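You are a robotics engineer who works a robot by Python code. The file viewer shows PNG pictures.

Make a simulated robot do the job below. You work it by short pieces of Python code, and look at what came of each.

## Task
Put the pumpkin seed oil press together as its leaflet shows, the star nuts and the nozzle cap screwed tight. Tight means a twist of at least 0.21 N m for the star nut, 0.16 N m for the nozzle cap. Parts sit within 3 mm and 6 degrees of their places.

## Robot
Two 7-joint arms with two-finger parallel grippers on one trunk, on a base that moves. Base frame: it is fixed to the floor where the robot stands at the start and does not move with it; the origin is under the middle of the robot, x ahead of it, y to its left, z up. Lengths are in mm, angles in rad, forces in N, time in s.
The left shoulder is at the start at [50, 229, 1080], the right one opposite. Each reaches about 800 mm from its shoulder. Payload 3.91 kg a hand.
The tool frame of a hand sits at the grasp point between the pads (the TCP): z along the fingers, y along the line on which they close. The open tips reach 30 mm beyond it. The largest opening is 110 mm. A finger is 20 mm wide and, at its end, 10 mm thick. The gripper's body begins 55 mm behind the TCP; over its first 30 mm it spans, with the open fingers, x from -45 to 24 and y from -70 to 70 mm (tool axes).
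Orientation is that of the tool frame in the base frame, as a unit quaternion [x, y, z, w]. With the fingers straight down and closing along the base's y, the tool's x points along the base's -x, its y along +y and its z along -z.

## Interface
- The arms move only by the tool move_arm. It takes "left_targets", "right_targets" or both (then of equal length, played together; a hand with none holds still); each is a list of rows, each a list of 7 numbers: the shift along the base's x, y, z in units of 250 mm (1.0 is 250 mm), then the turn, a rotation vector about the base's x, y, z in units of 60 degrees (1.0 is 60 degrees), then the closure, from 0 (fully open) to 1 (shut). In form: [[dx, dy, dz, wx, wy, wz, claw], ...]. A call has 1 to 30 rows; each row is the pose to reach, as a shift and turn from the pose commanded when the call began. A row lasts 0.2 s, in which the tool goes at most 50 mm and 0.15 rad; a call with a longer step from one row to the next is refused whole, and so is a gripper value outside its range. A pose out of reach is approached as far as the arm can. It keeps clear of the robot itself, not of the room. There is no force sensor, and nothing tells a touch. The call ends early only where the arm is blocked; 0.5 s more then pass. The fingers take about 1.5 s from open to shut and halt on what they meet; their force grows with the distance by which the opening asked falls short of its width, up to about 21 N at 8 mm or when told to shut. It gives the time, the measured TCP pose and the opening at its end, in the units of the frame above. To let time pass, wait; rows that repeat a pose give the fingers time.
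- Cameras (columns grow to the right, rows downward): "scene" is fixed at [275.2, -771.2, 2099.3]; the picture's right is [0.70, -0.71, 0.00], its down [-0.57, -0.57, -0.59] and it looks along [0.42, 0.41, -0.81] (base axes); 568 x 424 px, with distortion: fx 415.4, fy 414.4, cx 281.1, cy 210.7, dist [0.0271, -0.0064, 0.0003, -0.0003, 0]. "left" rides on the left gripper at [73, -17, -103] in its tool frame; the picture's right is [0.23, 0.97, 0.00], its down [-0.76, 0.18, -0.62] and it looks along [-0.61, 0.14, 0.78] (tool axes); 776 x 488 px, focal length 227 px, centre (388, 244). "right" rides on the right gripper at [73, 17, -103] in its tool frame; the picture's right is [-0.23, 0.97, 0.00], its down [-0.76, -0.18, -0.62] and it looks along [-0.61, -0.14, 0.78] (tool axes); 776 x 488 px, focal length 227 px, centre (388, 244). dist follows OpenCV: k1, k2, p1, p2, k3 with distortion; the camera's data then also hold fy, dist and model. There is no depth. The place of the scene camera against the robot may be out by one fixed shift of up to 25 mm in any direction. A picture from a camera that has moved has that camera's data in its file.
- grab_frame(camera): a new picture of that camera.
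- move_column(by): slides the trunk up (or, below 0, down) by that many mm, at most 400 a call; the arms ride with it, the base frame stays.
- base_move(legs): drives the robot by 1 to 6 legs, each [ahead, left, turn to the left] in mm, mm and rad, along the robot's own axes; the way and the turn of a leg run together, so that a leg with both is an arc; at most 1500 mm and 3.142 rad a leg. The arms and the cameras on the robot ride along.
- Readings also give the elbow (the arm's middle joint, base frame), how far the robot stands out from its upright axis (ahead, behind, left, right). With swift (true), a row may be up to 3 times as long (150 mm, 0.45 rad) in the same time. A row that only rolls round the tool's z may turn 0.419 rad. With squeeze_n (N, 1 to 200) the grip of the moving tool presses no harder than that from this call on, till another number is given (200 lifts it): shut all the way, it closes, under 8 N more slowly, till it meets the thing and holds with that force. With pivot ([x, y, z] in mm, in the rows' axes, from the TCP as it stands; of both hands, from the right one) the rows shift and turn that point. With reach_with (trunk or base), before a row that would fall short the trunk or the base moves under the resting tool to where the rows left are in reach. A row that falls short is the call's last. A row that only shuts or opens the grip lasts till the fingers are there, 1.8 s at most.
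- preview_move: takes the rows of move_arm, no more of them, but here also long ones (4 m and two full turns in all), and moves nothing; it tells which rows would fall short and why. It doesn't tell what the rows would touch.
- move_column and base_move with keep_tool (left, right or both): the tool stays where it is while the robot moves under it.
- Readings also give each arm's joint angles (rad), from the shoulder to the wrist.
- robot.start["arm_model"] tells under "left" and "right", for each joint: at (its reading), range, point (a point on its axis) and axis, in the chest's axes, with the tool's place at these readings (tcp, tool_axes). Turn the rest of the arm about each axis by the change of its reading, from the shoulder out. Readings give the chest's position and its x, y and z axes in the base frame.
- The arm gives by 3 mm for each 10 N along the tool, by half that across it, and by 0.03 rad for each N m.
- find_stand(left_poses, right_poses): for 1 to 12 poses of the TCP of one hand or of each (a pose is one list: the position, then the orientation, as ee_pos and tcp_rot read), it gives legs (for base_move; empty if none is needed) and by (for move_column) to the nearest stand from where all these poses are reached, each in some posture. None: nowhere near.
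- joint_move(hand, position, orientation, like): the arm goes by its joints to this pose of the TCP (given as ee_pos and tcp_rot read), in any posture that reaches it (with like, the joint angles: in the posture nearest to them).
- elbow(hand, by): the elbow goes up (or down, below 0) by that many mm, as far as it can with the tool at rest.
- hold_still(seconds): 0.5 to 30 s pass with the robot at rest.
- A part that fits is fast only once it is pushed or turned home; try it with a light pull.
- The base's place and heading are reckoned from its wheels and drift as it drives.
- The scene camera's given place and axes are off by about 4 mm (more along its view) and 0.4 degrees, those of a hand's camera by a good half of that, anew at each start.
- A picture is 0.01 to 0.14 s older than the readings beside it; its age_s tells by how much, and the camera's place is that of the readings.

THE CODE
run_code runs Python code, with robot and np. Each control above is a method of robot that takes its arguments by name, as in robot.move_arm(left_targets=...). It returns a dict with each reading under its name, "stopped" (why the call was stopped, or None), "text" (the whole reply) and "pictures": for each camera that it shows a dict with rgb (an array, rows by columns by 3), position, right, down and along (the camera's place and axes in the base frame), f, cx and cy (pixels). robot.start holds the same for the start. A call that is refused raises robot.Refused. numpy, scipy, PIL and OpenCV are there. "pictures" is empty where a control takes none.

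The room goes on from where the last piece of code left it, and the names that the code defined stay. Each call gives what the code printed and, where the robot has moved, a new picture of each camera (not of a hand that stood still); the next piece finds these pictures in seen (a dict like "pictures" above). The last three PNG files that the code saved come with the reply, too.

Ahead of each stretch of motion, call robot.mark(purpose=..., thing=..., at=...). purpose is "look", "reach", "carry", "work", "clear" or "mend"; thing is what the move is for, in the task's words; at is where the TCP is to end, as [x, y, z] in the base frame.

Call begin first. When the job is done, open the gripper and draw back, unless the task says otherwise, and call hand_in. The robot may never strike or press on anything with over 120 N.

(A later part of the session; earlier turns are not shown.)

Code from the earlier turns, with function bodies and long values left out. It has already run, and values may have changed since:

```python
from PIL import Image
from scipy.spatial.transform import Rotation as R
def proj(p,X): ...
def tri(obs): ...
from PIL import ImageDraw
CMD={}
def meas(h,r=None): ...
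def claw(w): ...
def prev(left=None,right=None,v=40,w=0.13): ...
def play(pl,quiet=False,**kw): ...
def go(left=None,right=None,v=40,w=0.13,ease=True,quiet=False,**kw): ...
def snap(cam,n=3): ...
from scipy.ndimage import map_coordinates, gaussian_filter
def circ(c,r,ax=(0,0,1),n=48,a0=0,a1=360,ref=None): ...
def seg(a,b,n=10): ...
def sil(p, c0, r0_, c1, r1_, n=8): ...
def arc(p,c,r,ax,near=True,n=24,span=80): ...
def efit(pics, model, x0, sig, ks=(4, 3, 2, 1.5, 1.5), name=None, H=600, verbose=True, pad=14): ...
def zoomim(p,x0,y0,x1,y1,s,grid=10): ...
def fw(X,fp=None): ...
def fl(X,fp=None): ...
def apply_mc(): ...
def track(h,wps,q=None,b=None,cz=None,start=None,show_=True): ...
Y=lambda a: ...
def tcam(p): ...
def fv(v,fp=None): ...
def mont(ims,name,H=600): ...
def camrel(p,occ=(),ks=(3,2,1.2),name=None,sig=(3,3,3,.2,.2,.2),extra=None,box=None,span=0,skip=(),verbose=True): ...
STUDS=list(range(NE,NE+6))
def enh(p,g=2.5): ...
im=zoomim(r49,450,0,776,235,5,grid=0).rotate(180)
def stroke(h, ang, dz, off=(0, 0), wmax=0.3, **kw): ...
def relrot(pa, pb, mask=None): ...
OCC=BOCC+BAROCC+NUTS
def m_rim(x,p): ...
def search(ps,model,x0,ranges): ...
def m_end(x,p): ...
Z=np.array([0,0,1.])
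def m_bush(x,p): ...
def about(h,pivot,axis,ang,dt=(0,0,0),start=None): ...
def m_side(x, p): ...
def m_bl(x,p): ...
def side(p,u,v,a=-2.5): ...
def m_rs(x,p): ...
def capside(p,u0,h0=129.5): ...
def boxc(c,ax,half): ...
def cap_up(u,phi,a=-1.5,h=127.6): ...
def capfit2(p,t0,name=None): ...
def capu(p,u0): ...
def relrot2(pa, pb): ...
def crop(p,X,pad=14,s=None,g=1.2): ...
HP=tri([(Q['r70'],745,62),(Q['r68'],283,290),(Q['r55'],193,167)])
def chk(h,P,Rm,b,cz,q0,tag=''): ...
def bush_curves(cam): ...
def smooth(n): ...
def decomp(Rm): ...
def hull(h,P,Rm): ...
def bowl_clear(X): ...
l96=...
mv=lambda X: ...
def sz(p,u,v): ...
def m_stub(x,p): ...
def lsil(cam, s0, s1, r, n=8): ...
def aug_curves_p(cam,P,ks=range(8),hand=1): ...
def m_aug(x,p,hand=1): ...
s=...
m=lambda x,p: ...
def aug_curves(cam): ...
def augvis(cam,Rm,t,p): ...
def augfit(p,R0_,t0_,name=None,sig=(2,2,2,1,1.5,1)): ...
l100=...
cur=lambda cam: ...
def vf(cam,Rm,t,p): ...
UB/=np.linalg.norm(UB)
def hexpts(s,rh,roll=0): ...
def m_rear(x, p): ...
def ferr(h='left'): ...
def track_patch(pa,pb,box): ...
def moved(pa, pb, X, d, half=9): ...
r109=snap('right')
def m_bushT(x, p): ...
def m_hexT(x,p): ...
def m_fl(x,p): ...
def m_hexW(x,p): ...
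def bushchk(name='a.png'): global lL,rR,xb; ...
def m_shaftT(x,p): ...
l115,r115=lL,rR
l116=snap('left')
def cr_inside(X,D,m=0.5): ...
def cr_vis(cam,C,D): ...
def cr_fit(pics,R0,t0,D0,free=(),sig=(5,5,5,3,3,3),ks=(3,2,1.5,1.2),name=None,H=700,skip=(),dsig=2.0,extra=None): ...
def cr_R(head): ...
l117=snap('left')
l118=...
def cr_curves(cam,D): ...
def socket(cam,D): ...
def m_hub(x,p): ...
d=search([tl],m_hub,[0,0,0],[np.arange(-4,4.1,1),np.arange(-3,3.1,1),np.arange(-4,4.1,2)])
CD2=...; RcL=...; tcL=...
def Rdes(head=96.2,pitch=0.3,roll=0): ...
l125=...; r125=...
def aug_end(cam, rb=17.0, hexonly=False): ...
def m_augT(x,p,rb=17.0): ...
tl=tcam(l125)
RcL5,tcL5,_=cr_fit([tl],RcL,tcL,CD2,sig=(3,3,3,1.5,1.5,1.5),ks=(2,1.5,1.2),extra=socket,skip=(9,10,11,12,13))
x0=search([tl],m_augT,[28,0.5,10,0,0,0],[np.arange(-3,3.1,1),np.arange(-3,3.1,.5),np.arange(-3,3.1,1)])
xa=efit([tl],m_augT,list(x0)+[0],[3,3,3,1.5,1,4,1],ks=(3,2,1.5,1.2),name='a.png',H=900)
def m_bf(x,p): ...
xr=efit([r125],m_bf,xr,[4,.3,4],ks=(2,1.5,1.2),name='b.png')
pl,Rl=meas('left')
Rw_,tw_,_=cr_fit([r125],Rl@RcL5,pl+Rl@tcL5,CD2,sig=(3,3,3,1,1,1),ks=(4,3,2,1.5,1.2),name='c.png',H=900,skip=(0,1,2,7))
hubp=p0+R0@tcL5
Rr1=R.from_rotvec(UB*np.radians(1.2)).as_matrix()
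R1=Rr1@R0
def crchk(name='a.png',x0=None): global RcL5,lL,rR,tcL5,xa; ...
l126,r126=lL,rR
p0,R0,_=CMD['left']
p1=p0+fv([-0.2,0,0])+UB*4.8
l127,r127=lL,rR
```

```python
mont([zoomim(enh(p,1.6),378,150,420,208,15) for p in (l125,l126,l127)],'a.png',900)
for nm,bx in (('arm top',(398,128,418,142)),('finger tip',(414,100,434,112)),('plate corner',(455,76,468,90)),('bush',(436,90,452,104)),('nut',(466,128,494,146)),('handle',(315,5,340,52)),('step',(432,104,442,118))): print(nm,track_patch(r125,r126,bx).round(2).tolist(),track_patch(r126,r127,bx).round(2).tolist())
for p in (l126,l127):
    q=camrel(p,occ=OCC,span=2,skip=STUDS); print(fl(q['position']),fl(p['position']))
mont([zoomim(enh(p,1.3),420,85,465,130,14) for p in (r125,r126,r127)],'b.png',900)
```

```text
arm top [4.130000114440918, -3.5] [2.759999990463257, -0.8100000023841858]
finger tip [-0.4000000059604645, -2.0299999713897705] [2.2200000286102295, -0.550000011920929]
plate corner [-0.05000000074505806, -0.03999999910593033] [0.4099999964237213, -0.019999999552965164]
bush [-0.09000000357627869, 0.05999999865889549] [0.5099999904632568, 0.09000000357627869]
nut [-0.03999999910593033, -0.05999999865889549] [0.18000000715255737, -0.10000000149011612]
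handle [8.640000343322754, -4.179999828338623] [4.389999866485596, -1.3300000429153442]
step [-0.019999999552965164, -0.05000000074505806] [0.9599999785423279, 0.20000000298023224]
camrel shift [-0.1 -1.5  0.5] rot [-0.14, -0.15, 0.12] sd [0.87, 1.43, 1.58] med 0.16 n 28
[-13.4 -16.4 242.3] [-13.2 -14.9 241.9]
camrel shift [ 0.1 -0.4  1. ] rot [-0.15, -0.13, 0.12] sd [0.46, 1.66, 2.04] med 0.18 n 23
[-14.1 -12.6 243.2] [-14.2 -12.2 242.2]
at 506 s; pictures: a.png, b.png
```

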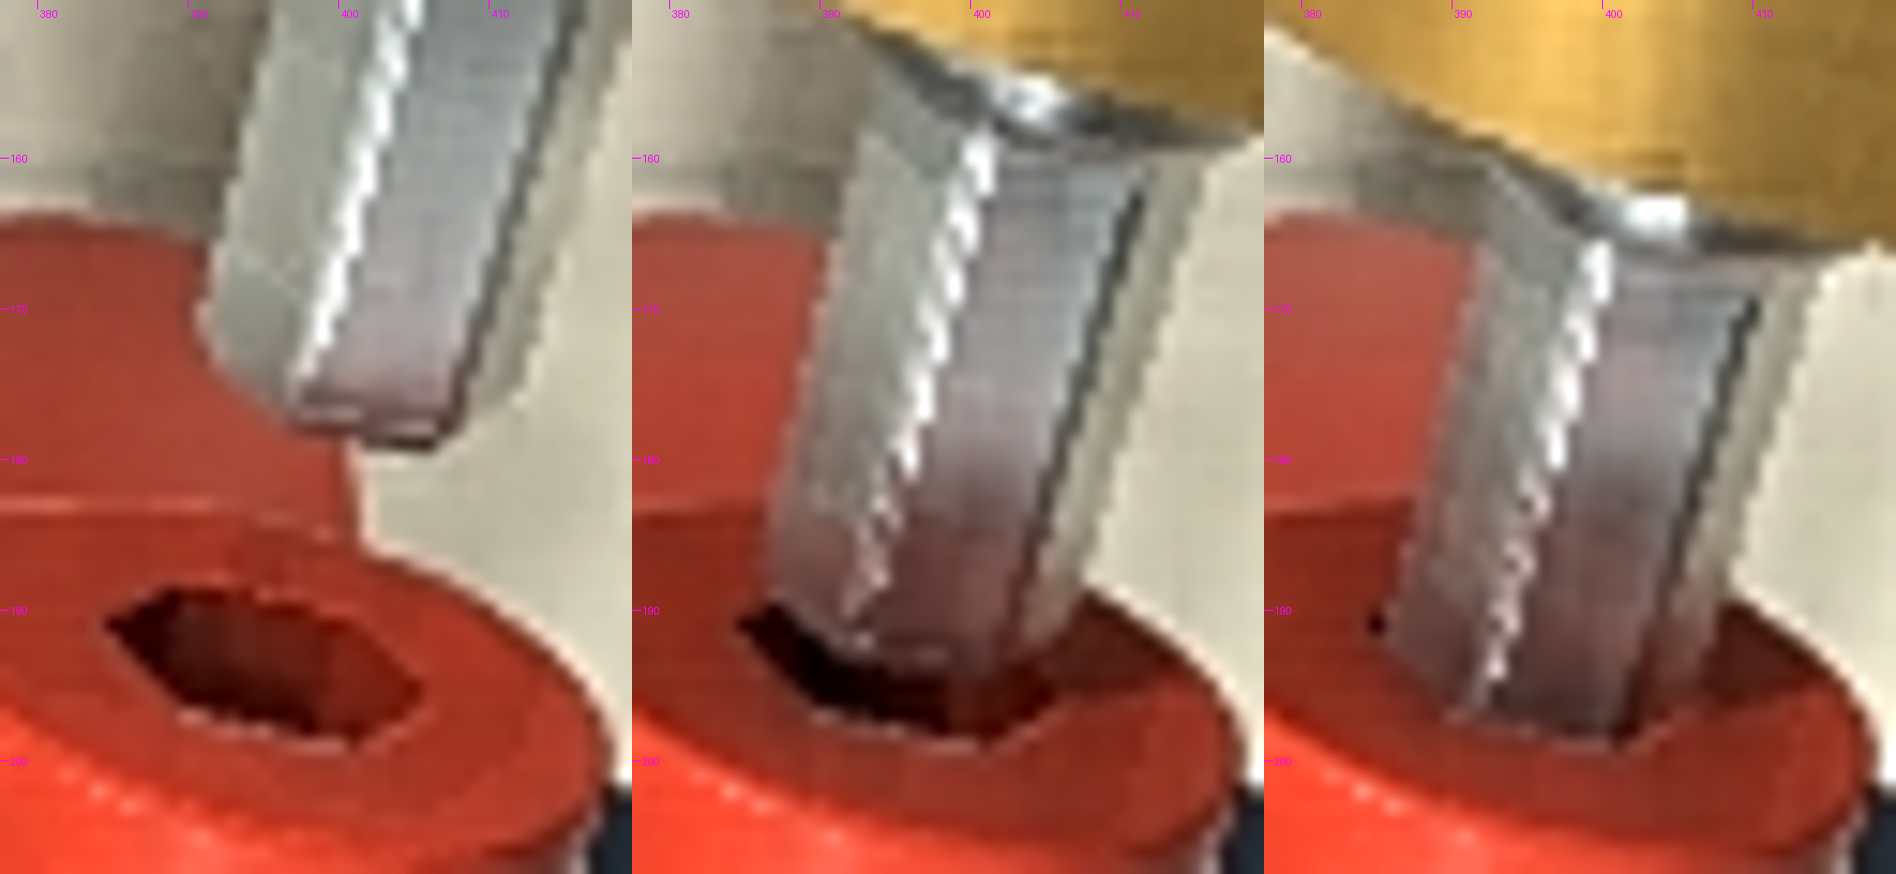

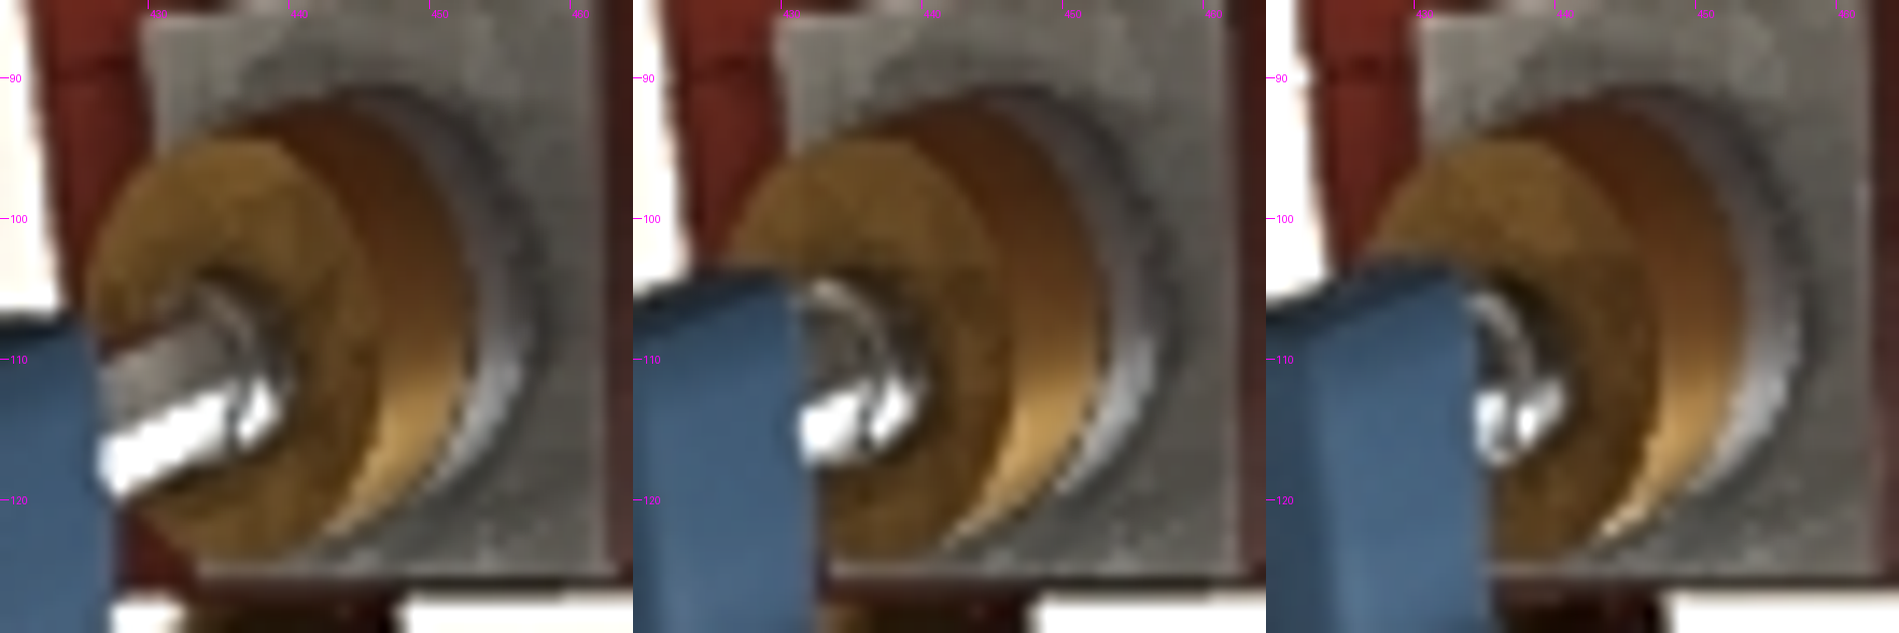

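```python
pl,Rl=meas('left'); Rw=Rl@RcL5; tw0=pl+Rl@tcL5
for nm,X in (('arm top',[-7.7,-14,0]),('handle end',[-77,91,0]),('finger tip',[0,20,18])):
    P=tw0+Rw@np.array(X,float); uv=proj(r126,np.array([P]))[0]
    print(nm,uv,'per mm a,u,h',[(proj(r126,np.array([P+fv(d)]))[0]-uv).round(2).tolist() for d in ([1,0,0],[0,1,0],[0,0,1])])
out=[]
for p in (r125,r126,r127):
    pl_={id(r125):l125,id(r126):l126,id(r127):l127}[id(p)]
    Rw_,tw_,_=cr_fit([p],pl_['tR']@RcL5,pl_['tp']+pl_['tR']@tcL5+fv([-.5,-2,-1.5]),CD2,sig=(3,3,3,.7,.7,.7),ks=(3,2,1.5,1.2,1),skip=(0,1,2,7))
    print(fl(tw_).round(2).tolist(),np.degrees(np.arctan2(Rw_[1,0],Rw_[0,0])).round(2),(Rw_[:,1]@np.array([fv([1,0,0]),fv([0,1,0]),Z]).T).round(4).tolist(),'cam',fl(p['position']))
for nm,bx in (('post edge top',(412,70,428,100)),('post right',(488,20,500,70)),('hopper',(228,60,285,125)),('cap',(515,52,535,90)),('board',(60,35,115,85))): print(nm,track_patch(r125,r126,bx).round(2).tolist(),track_patch(r126,r127,bx).round(2).tolist())
```

```text
arm top [410.3 138.5] per mm a,u,h [[-0.59, -0.02], [0.56, -0.29], [0.14, 0.86]]
handle end [330.6  33.2] per mm a,u,h [[-0.6, 0.35], [1.03, -0.2], [0.47, 1.64]]
finger tip [422.3 104.3] per mm a,u,h [[-0.7, 0.07], [0.6, -0.27], [0.12, 1.04]]
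t [758.79, 205.26, 982.27] d [-0.15, -0.16, 0.08, 0.02, -0.65, -0.2] sd [0.39, 0.17, 0.51, 0.37, 0.36, 0.2] {} med [0.3] [70]
[1.99, -95.71, 127.97] 98.01 [-0.0088, 0.0092, -0.9999] cam [-207.8 -296.9   67. ]
t [758.37, 213.97, 981.41] d [0.11, 0.01, 0.92, -0.51, -0.73, -0.51] sd [0.43, 0.16, 0.51, 0.35, 0.45, 0.21] {} med [0.25] [61]
[2.44, -87.0, 127.11] 97.92 [-0.0156, 0.0114, -0.9998] cam [-207.9 -296.8   67. ]
t [757.63, 217.39, 981.93] d [1.29, 0.58, 0.89, -0.36, -0.86, -0.63] sd [0.41, 0.16, 0.48, 0.34, 0.39, 0.19] {} med [0.24] [69]
[2.04, -83.52, 127.63] 98.05 [-0.0198, 0.0091, -0.9998] cam [-207.6 -297.2   67. ]
post edge top [0.0, 0.3700000047683716] [1.2699999809265137, -0.4699999988079071]
post right [0.009999999776482582, -0.0] [0.20999999344348907, -0.03999999910593033]
hopper [-0.1899999976158142, -0.2199999988079071] [0.2199999988079071, -0.17000000178813934]
cap [-0.10000000149011612, 0.009999999776482582] [0.1899999976158142, -0.12999999523162842]
board [-0.20999999344348907, -0.05000000074505806] [0.800000011920929, 0.11999999731779099]
at 506 s; pictures: none, as the robot has not moved
```

```python
p0,R0,_=CMD['left']; p1=p0+fv([0.35,0,0.1])+UB*2.5
robot.mark(purpose='work',thing='crank',at=(p1+UB*14).tolist())
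go(left=[(p1,R0,1.0,1.3)])
crchk(x0=[16.5,1,10.6,0.1,0.6,3,-0.7]); l128,r128=lL,rR
print(track_patch(r127,r128,(400,128,420,142)),track_patch(r127,r128,(320,5,345,52)),track_patch(r127,r128,(466,128,494,146)))
```

```text
t 507.4 stopped None base [240.0, -4.5, -0.48] chest z 1182.2
  left [757.3 221.6 992.6] err [ 0.2  0.4 -0.4] 0.1deg w 26.6 elbow [558.7, 439.2, 1180.6] q [1.421, 1.552, -1.415, 1.969, -1.564, 1.599, 2.581]
  right [652.8  50.8 994.2] err [ 0.8 -1.2 -0.8] 0.1deg w 50.4 elbow [377.1, -349.3, 977.7] q [0.838, 0.126, -1.499, 1.78, -0.351, -0.291, 1.185]
t [0.31, 1.06, 10.74] d [-0.16, 0.44, -0.01, 0.05, 0.11, -0.37] sd [0.29, 0.57, 0.26, 0.24, 0.63, 0.49] {} med [0.17] [30]
[[1.0, -0.005, -0.01], [-0.01, -0.007, -1.0], [0.005, 1.0, -0.007]] mouth [20.4  0.8 10.8]
fit [15.52, 1.39, 9.54, 0.69, 1.0, 2.76, -0.7] sd [0.39, 0.22, 0.52, 0.33, 0.67, 3.74, 0.3] med px [0.29] [42]
ferr [ 0.2  0.4 -0.4] tcp [  2.1 -79.3 138.3]
[ 1.5 -1.3] [ 3.  -0.9] [-0.1  0.2]
at 507 s; pictures: scene, right, left, a.png
```

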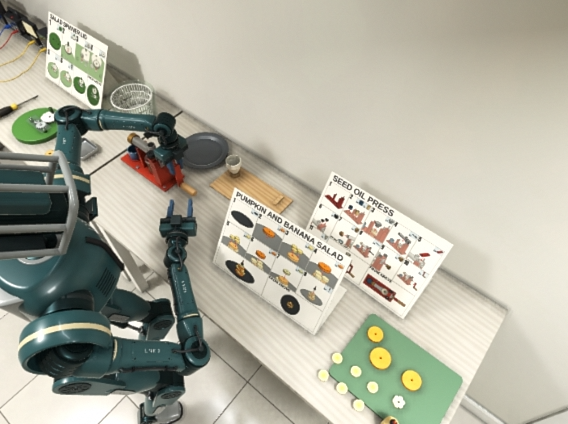

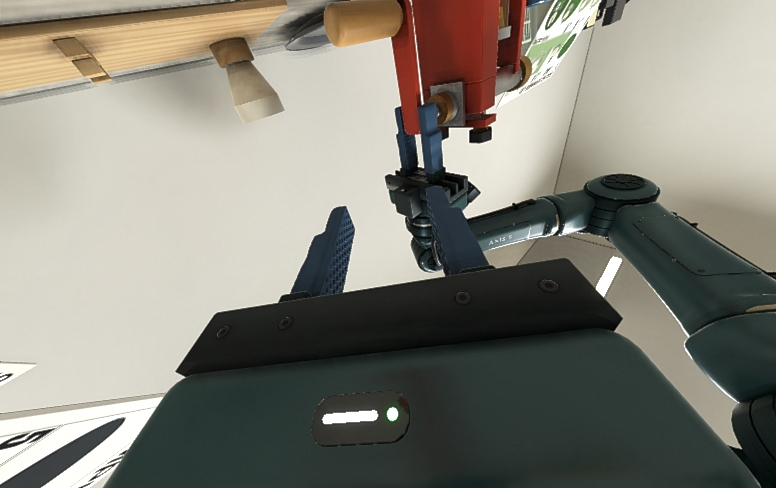

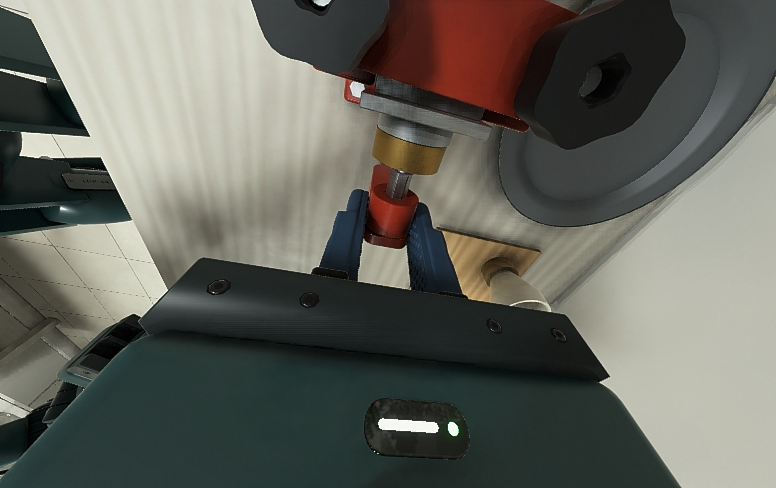

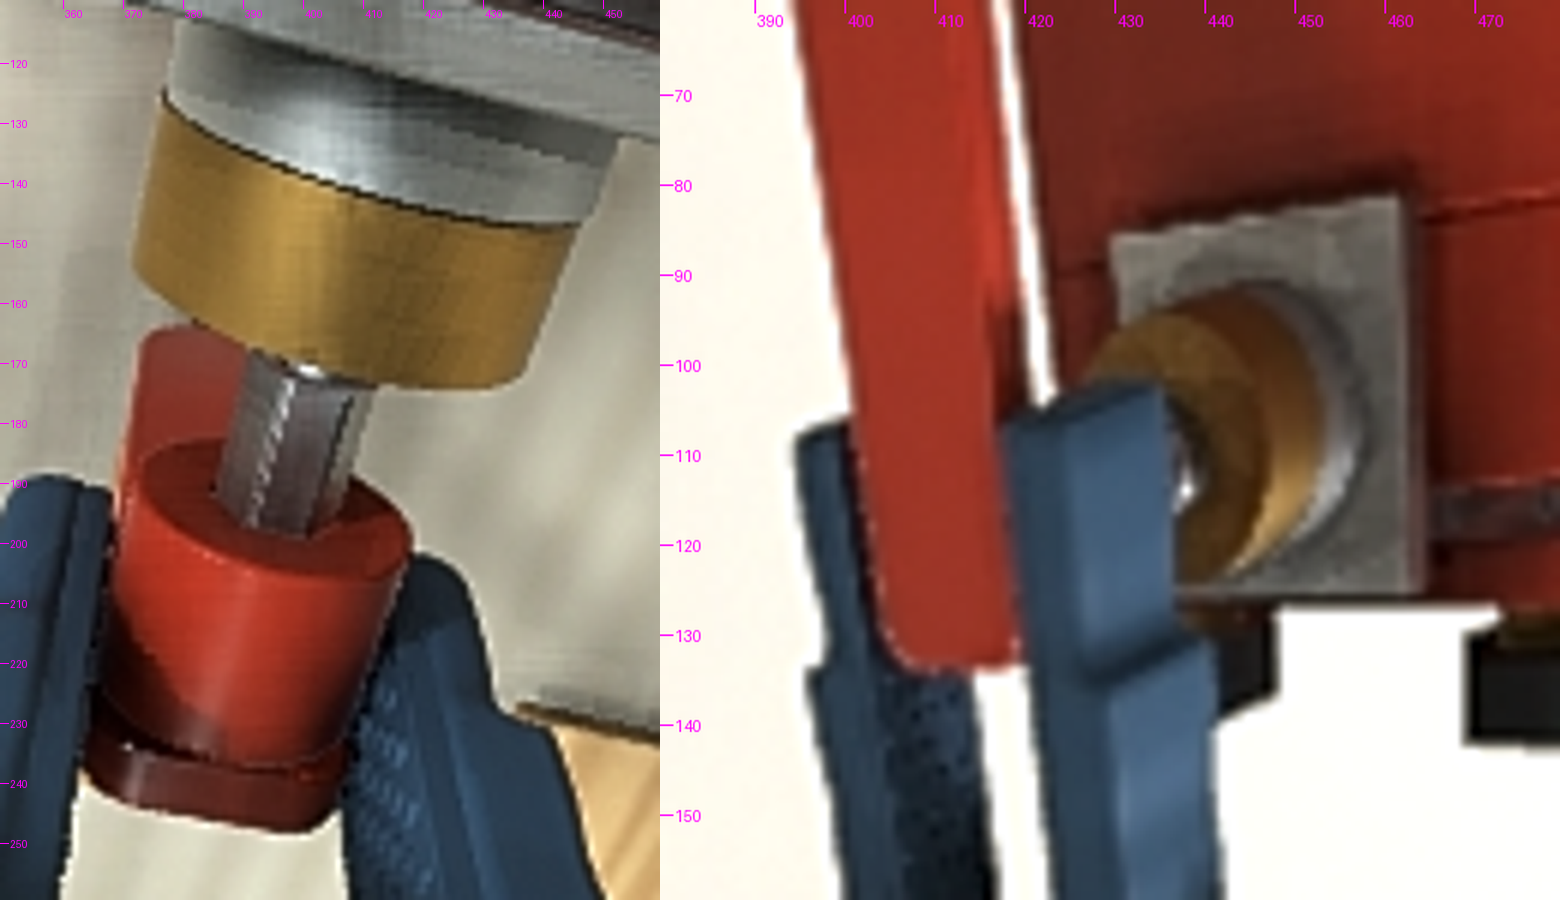

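```python
p0,R0,_=CMD['left']; p1=p0+fv([0.2,0,0.4])+UB*13.3
go(left=[(p1,R0,1.0,2.7)])
crchk(x0=[2.3,1,10.3,0.3,0.6,3,-0.7]); l129,r129=lL,rR
```

```text
t 509.8 stopped None base [240.0, -4.5, -0.48] chest z 1182.2
  left [757.2 234.8 994.2] err [1.4 0.4 0.7] 0.2deg w 26.6 elbow [549.1, 445.8, 1183.1] q [1.415, 1.587, -1.412, 1.962, -1.559, 1.595, 2.539]
  right [652.8  50.7 994.2] err [ 0.8 -1.3 -0.8] 0.2deg w 50.4 elbow [377.1, -349.3, 977.7] q [0.838, 0.126, -1.499, 1.78, -0.351, -0.291, 1.185]
t [0.24, 0.66, 10.96] d [-0.07, 0.23, 0.4, -0.7, 0.42, -0.07] sd [0.51, 0.66, 0.51, 0.52, 0.75, 0.7] {} med [0.33] [19]
[[1.0, -0.003, -0.003], [-0.003, 0.005, -1.0], [0.004, 1.0, 0.005]] mouth [20.3  0.6 11. ]
fit [1.26, 1.33, 11.99, 0.94, 1.11, 3.65, -0.71] sd [0.44, 0.25, 0.61, 0.39, 0.81, 3.72, 0.3] med px [0.19] [32]
ferr [1.4 0.2 0.7] tcp [  3.3 -66.2 139.9]
at 510 s; pictures: scene, left, a.png
```

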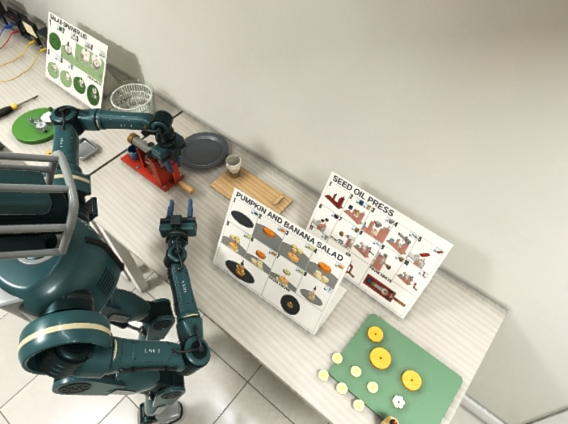

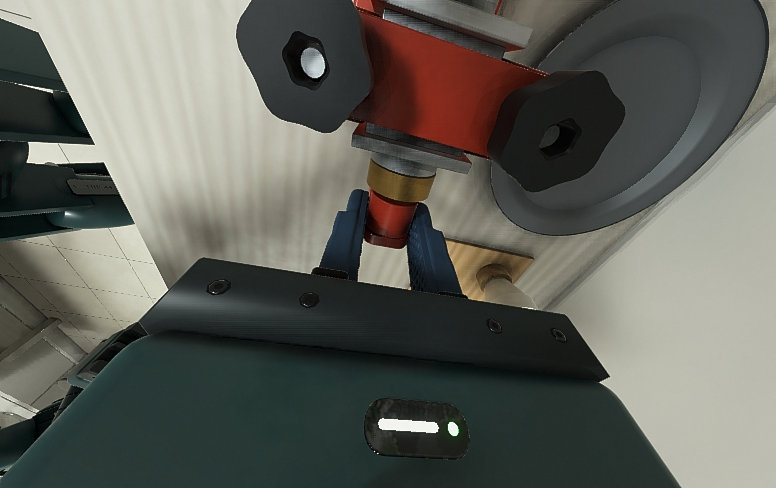

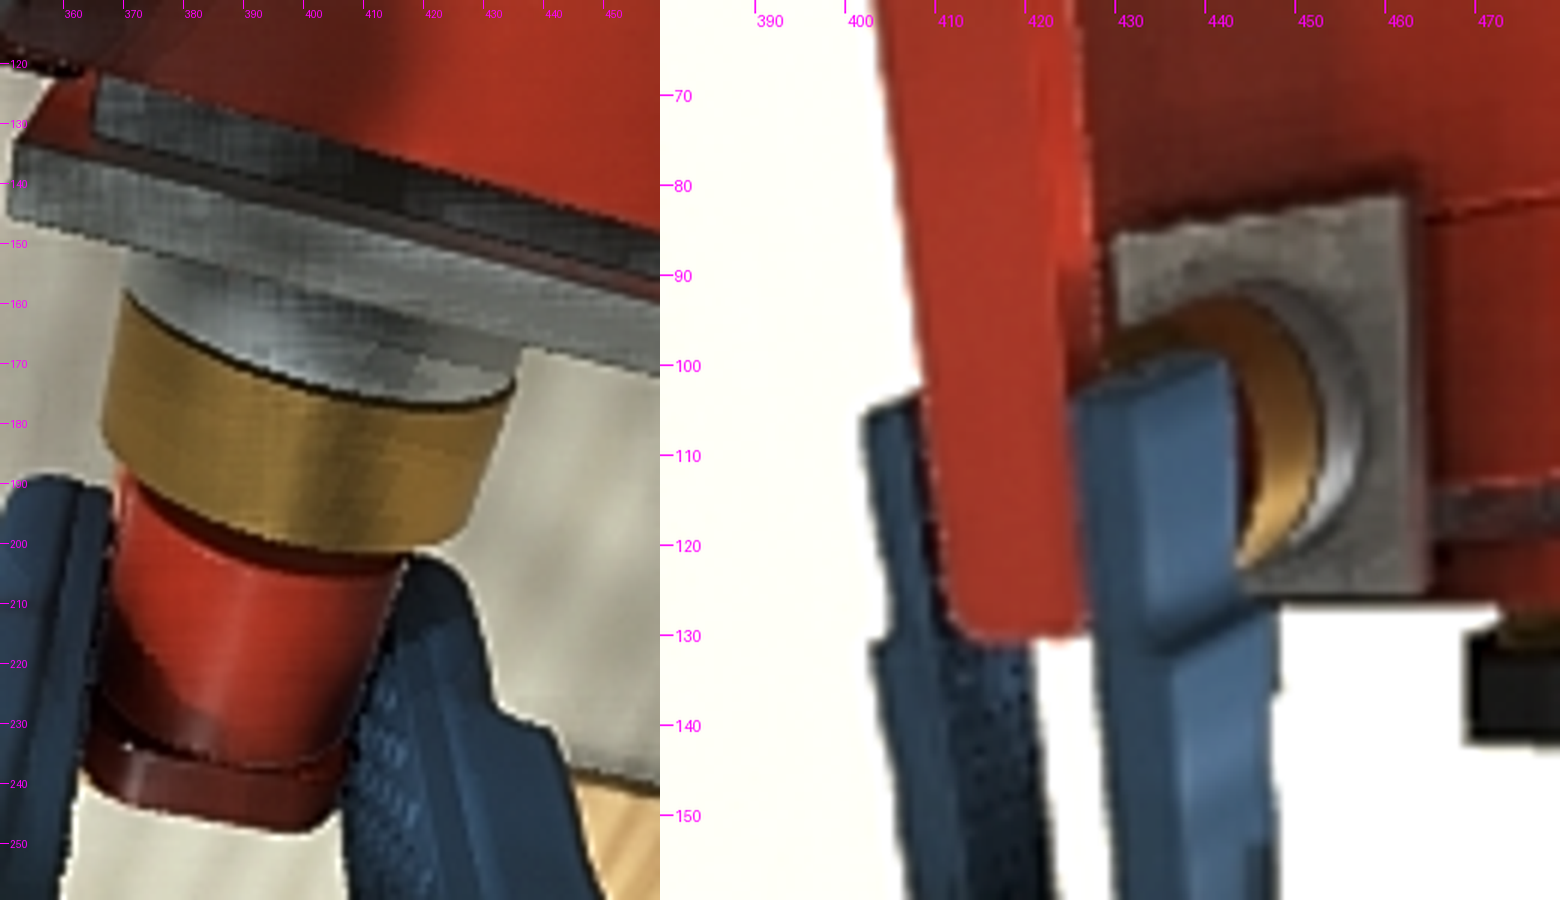

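```python
p0,R0,_=CMD['left']; p1=p0+UB*3.2
go(left=[(p1,R0,1.0,1.6)])
crchk(x0=[1.3,1,11,0.6,0.8,3,-0.7]); l130,r130=lL,rR
for nm,bx in (('bush',(366,168,430,204)),('plate',(348,128,372,150)),('hub',(362,225,410,252)),('nut',(290,40,335,85))): print(nm,track_patch(l129,l130,bx).round(2).tolist())
print(track_patch(r129,r130,(408,122,428,136)),track_patch(r129,r130,(335,2,360,46)),track_patch(r129,r130,(466,128,494,146)))
```

```text
t 510.8 stopped None base [239.9, -4.6, -0.48] chest z 1182.0
  left [757.4 235.  994.5] err [ 2.  -2.6  1. ] 0.4deg w 26.6 elbow [548.1, 447.8, 1184.7] q [1.415, 1.588, -1.41, 1.957, -1.552, 1.593, 2.532]
  right [652.8  50.  995.2] err [ 0.8 -2.   0.2] 0.1deg w 50.4 elbow [377.1, -349.3, 977.7] q [0.838, 0.126, -1.499, 1.78, -0.351, -0.291, 1.185]
t [0.47, 0.35, 10.91] d [0.22, -0.06, 0.3, -0.04, 0.07, -0.22] sd [0.44, 0.59, 0.49, 0.43, 0.72, 0.6] {} med [0.23] [21]
[[1.0, 0.0, -0.002], [-0.002, 0.005, -1.0], [-0.0, 1.0, 0.005]] mouth [20.5  0.3 10.9]
fit [0.29, 0.97, 11.9, 0.54, 1.02, 2.45, -0.7] sd [0.44, 0.25, 0.54, 0.4, 0.8, 3.69, 0.3] med px [0.12] [36]
ferr [ 1.7 -2.8  1. ] tcp [  3.6 -66.  140.2]
bush [-0.15000000596046448, 0.07999999821186066]
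plate [-0.3100000023841858, -0.05999999865889549]
hub [0.07000000029802322, -0.07000000029802322]
nut [-1.2599999904632568, 0.7300000190734863]
[ 0.1 -0.2] [-0.5  0.8] [ 0.1 -0.4]
at 511 s; pictures: scene, right, a.png
```

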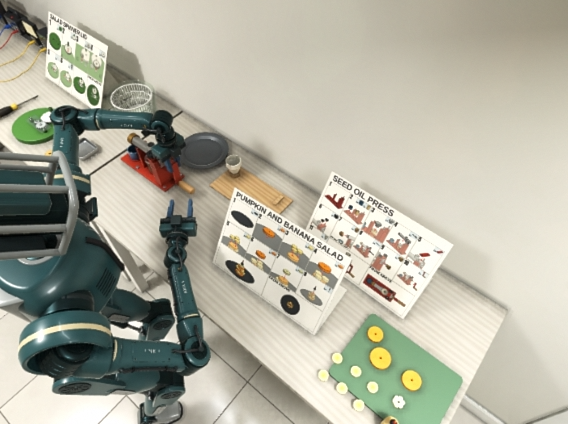

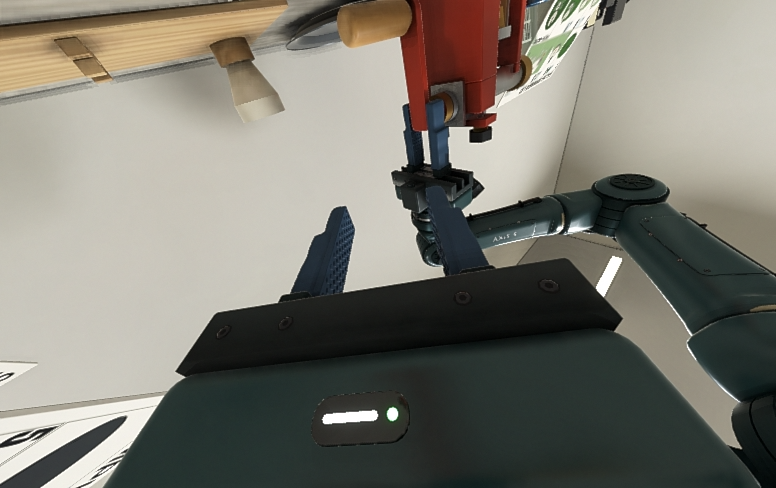

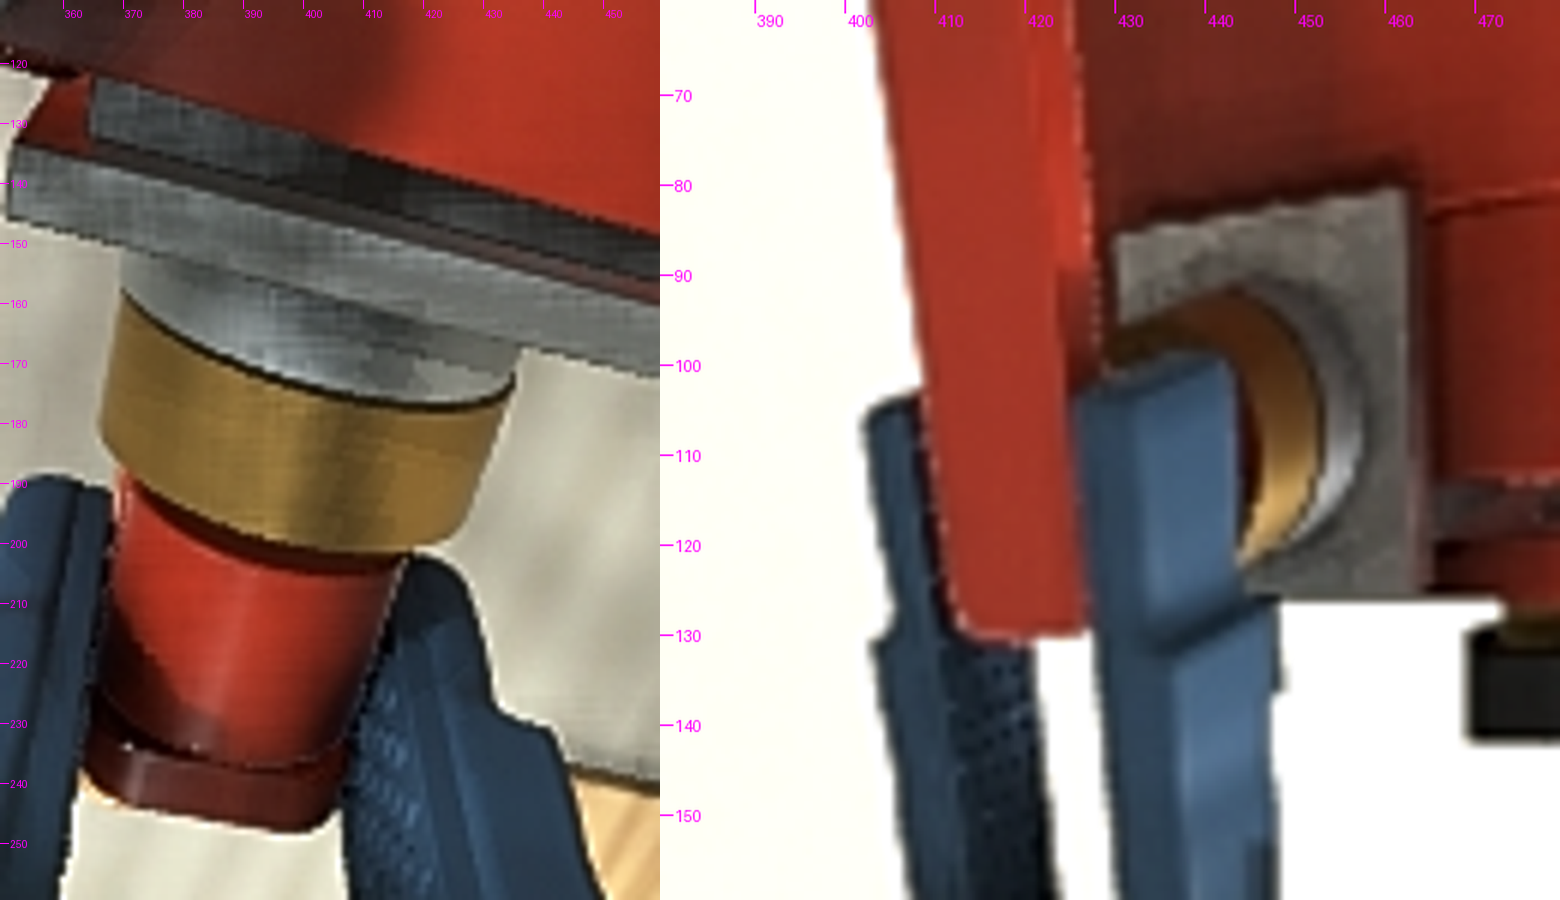

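```python
import matplotlib
def prof(p,P0,d,s):
    uv=proj(p,np.array([P0+d*k for k in s])); return np.stack([map_coordinates(p['rgb'][:,:,j].astype(float),[uv[:,1],uv[:,0]],order=3) for j in range(3)],-1)
s=np.arange(-4,40,0.1); im=Image.new('RGB',(1320,600),'white'); d=ImageDraw.Draw(im)
for i,(p,c) in enumerate(((l115,'blue'),(l116,'green'),(l117,'black'),(l118,'red'))):
    V=prof(tcam(p),np.array([0.5,-1.5,12-16.9]),np.array([-1,0,0.]),s)
    d.line([(30*(k+4),590-2.2*v) for k,v in zip(s,V[:,2])],fill=c,width=2)
for k in range(-4,40,2): d.text((30*(k+4),2),str(k),fill='black'); d.line([30*(k+4),12,30*(k+4),20],fill='black')
im.save('a.png')
mont([zoomim(enh(p,1.2),366,228,400,285,14) for p in (l116,l117,l118)],'b.png',800)
HP=np.array([[925,100,851],[990,160,851],[925,160,940],[990,100,940],[925,100,940],[990,160,940]],float)
mont([crop(p,HP,pad=10) for p in (l125,r125,r109,l96,l100)],'c.png',700)
```

```text
Traceback (most recent call last):
  File "code263", line 1, in <module>
    import matplotlib
ModuleNotFoundError: No module named 'matplotlib'
at 511 s; pictures: none, as the robot has not moved
```

```python
def prof(p,P0,d,s):
    uv=proj(p,np.array([P0+d*k for k in s])); return np.stack([map_coordinates(p['rgb'][:,:,j].astype(float),[uv[:,1],uv[:,0]],order=3) for j in range(3)],-1)
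s=np.arange(-4,40,0.1); im=Image.new('RGB',(1320,600),'white'); d=ImageDraw.Draw(im)
for i,(p,c) in enumerate(((l115,'blue'),(l116,'green'),(l117,'black'),(l118,'red'))):
    V=prof(tcam(p),np.array([0.5,-1.5,12-16.9]),np.array([-1,0,0.]),s)
    d.line([(30*(k+4),590-0.8*v) for k,v in zip(s,V.sum(1))],fill=c,width=2)
for k in range(-4,40,2): d.text((30*(k+4),2),str(k),fill='black'); d.line([30*(k+4),12,30*(k+4),20],fill='black')
im.save('a.png')
mont([zoomim(enh(p,1.2),366,228,400,285,14) for p in (l116,l117,l118)],'b.png',800)
HP=np.array([[925,100,851],[990,160,851],[925,160,940],[990,100,940],[925,100,940],[990,160,940]],float)
mont([crop(p,HP,pad=10) for p in (l125,r125,r109,l96,l100)],'c.png',700)
```

```text
at 511 s; pictures: a.png, b.png, c.png
```

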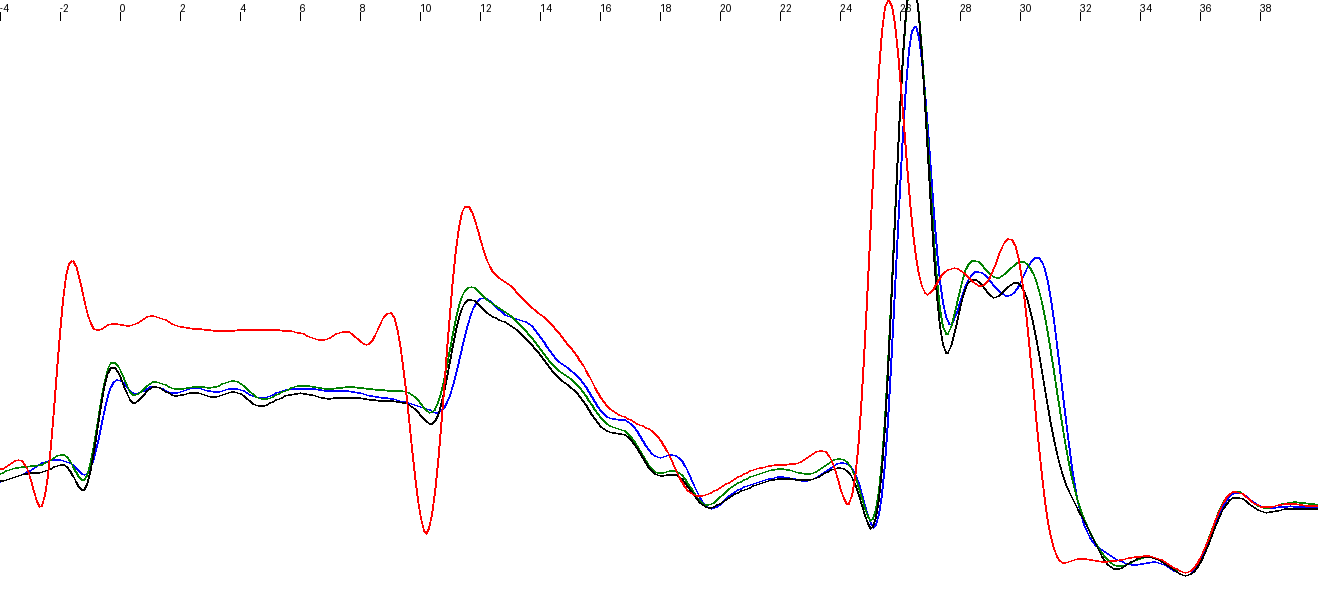

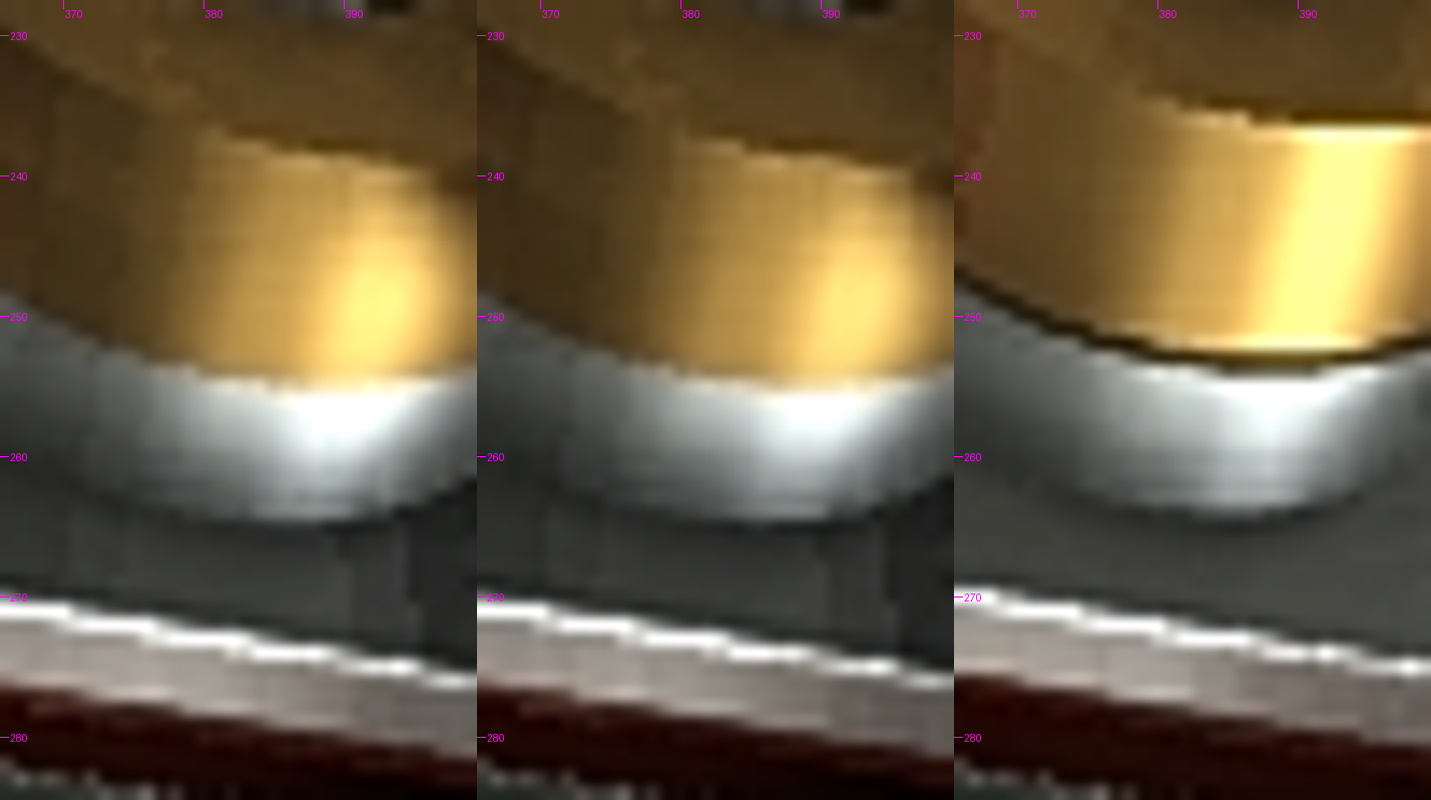

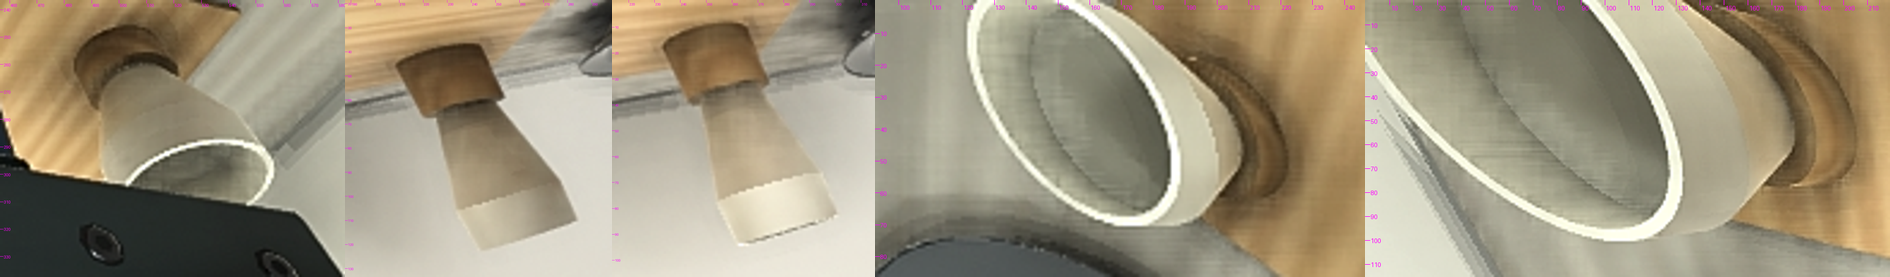

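```python
mont([zoomim(enh(r125,1.2),200,25,295,135,8),zoomim(enh(r109,1.2),225,0,310,105,8),zoomim(enh(l125,1.2),475,235,565,320,8)],'a.png',800)
X,e=tri([(r125,265,117.5),(r109,282.5,87),(l125,526,299),(l96,155,30)]); print(X,e)
```

```text
[951.9 133.5 937.8] [3.9, 0.8, 5.2, 2.2]
at 511 s; pictures: a.png
```

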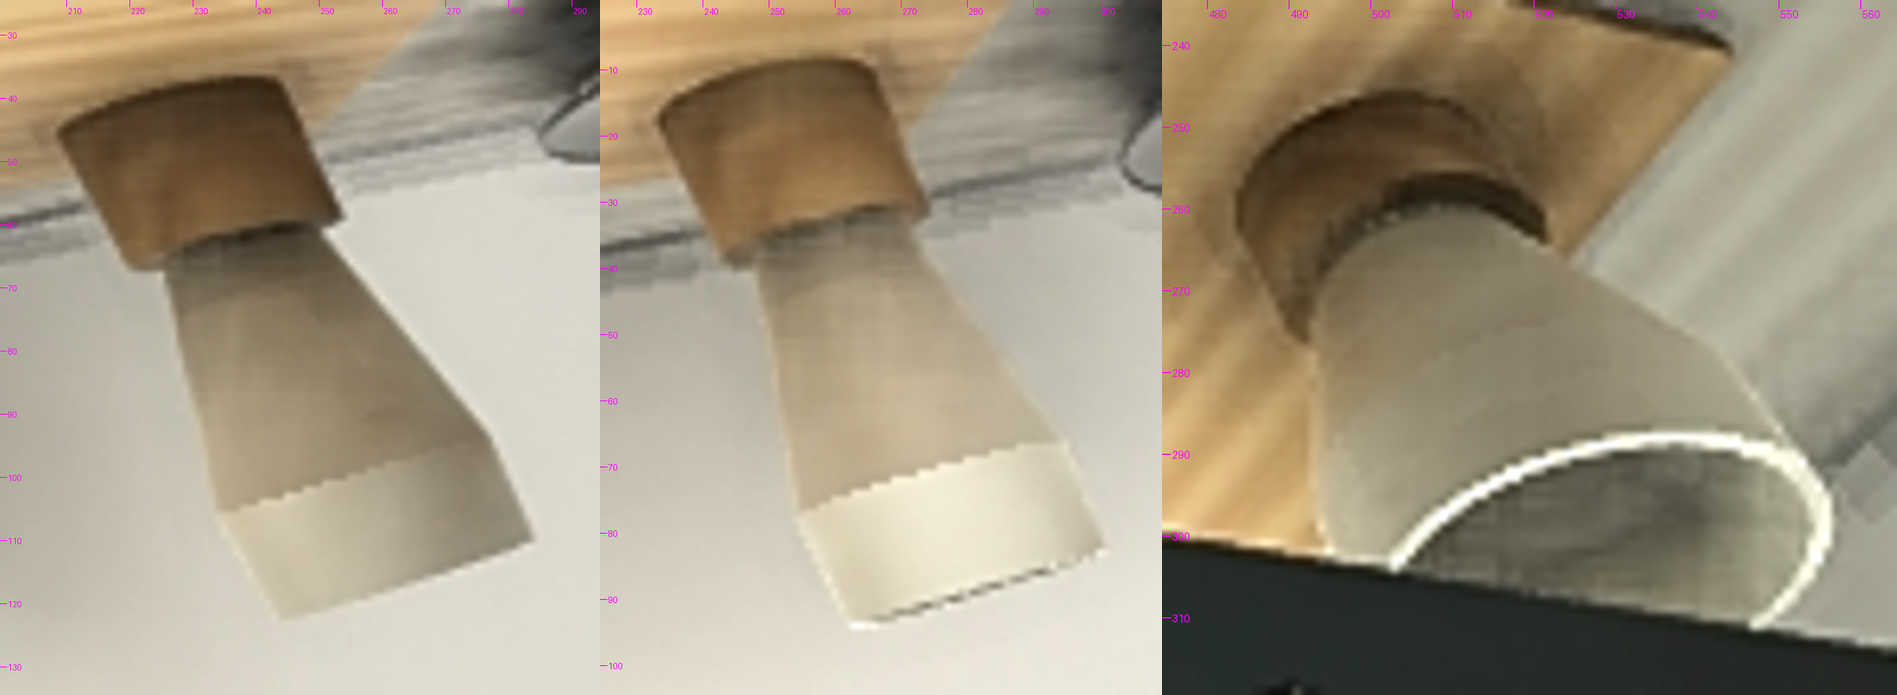

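```python
def m_hop(x,p):
    cx,cy,zt,rt,hb,hc,rc,tx,ty=x; ax=np.array([np.radians(tx),np.radians(ty),1]); ax/=np.linalg.norm(ax); c=np.array([cx,cy,zt])
    side=abs(p['position'][2]-zt)<40
    out=sil(p,c-ax*2,rt,c-ax*(hb-2),rt,6)
    k0,k1=0.08,0.85
    if side:
        out+=sil(p,c-ax*(hb+hc*k0),rt+(rc-rt)*k0,c-ax*(hb+hc*k1),rt+(rc-rt)*k1,10)+[arc(p,c,rt,ax,near=True,n=12,span=60),arc(p,c-ax*hb,rt,ax,near=True,n=12,span=60)]
    else: out+=[circ(c+ax*0,rt,ax,n=36)]
    return out
x=[952,133,937,28,17,40,14.5,0,0]
for p in (r125,r109,l96,l125):
    xx=search([p],m_hop,x,[np.arange(-6,6.1,2),np.arange(-6,6.1,2),np.arange(-4,4.1,2)]); print(xx[:3])
xh=efit([r125,r109,l96,l100,l125],m_hop,x,[5,5,5,2,3,.1,2,2,2],ks=(5,4,3,2,1.5),name='a.png',H=600)
```

```text
[948. 131. 937.]
[946. 129. 939.]
[952. 139. 933.]
[954. 135. 937.]
fit [950.71, 132.55, 939.72, 28.52, 19.97, 40.0, 14.81, -0.5, 1.21] sd [0.17, 0.11, 0.17, 0.1, 0.2, 0.1, 0.3, 0.29, 0.23] med px [0.29, 0.42, 0.37, 0.52, 0.35] [55, 51, 29, 20, 20]
at 511 s; pictures: a.png
```

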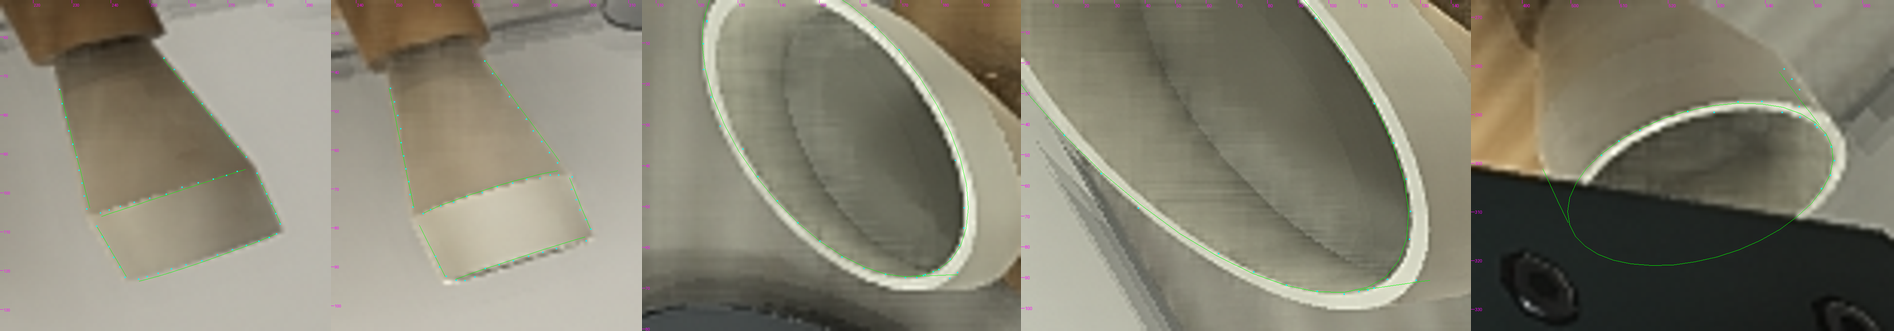

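```python
p0,R0,_=CMD['left']; p1=p0-UB*3.4+fv([0.5,0,0.5])
PHG=np.array([951,132.5,945.]); RHG=Y(225)
W=[(p1+Z*40,R0,claw(54),20),(np.array([850,186,1040.]),Y(250),claw(70)),(PHG+Z*55,RHG,claw(80))]
PORT=fw([0,42,165.5]); print(PORT)
q=track('left',W+[(PHG,RHG),(PHG+Z*60,RHG),(PORT+Z*110,RHG),(PORT+Z*65,RHG)])
r=prev(left=W+[(PHG,RHG)])
if 'short' not in r['text']:
    robot.mark(purpose='clear',thing='crank',at=(p1+Z*40).tolist())
    play({'left':[(p1,R0,1.0),(p1,R0,claw(42))]})
    l131=snap('left'); r131=snap('right'); apply_mc()
    mont([zoomim(enh(p,1.2),350,110,460,260,6) for p in (l130,l131)],'a.png',900)
    mont([zoomim(enh(p,1.3),330,0,480,150,6) for p in (r130,r131)],'b.png',900)
    print(track_patch(r130,r131,(408,122,428,136)),track_patch(r130,r131,(335,2,360,46)),track_patch(r130,r131,(466,128,494,146)))
```

```text
[ 743.1  342.1 1019.8]
left [ 756.3  234.3 1034. ] [1.48, 1.58, -1.34, 1.94, -1.51, 1.72, 2.54] err 0.0 elbow [ 549.1  442.2 1184.9]
left [ 850.  186. 1040.] [1.51, 1.26, -1.35, 1.56, -1.59, 1.74, 2.0] err 0.0 elbow [ 624.8  378.8 1179.9]
left [ 951.   132.5 1000. ] [1.51, 0.86, -1.41, 0.93, -1.67, 1.64, 1.33] err 0.0 elbow [ 685.1  271.8 1171.3]
left [951.  132.5 945. ] [1.41, 0.85, -1.42, 0.92, -1.67, 1.53, 1.33] err 0.0 elbow [ 684.   270.2 1149.3]
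left [ 951.   132.5 1005. ] [1.52, 0.86, -1.4, 0.93, -1.67, 1.65, 1.33] err 0.0 elbow [ 685.3  271.6 1173.3]
left [ 743.1  342.1 1129.8] [1.46, 1.75, -1.03, 1.78, -1.45, 1.99, 1.33] err 0.0 elbow [ 498.6  466.1 1196.3]
left [ 743.1  342.1 1084.8] [1.42, 1.81, -1.15, 1.84, -1.46, 1.82, 1.32] err 0.0 elbow [ 482.7  471.5 1198.3]
13 rows: every row is in reach
t 512.2 stopped None base [240.0, -4.5, -0.48] chest z 1181.8
  left [756.9 235.2 995.2] err [0.6 0.9 1.2] 0.3deg w 41.8 elbow [549.4, 444.7, 1181.9] q [1.414, 1.578, -1.407, 1.955, -1.559, 1.604, 2.541]
  right [654.1  51.  994.9] err [ 2.1 -1.  -0.1] 0.2deg w 50.4 elbow [377.1, -349.3, 977.7] q [0.838, 0.126, -1.499, 1.78, -0.351, -0.291, 1.185]
[-5.  -0.6] [-2.3 -0.9] [-0.2  0.4]
at 512 s; pictures: scene, right, left, a.png, b.png
```

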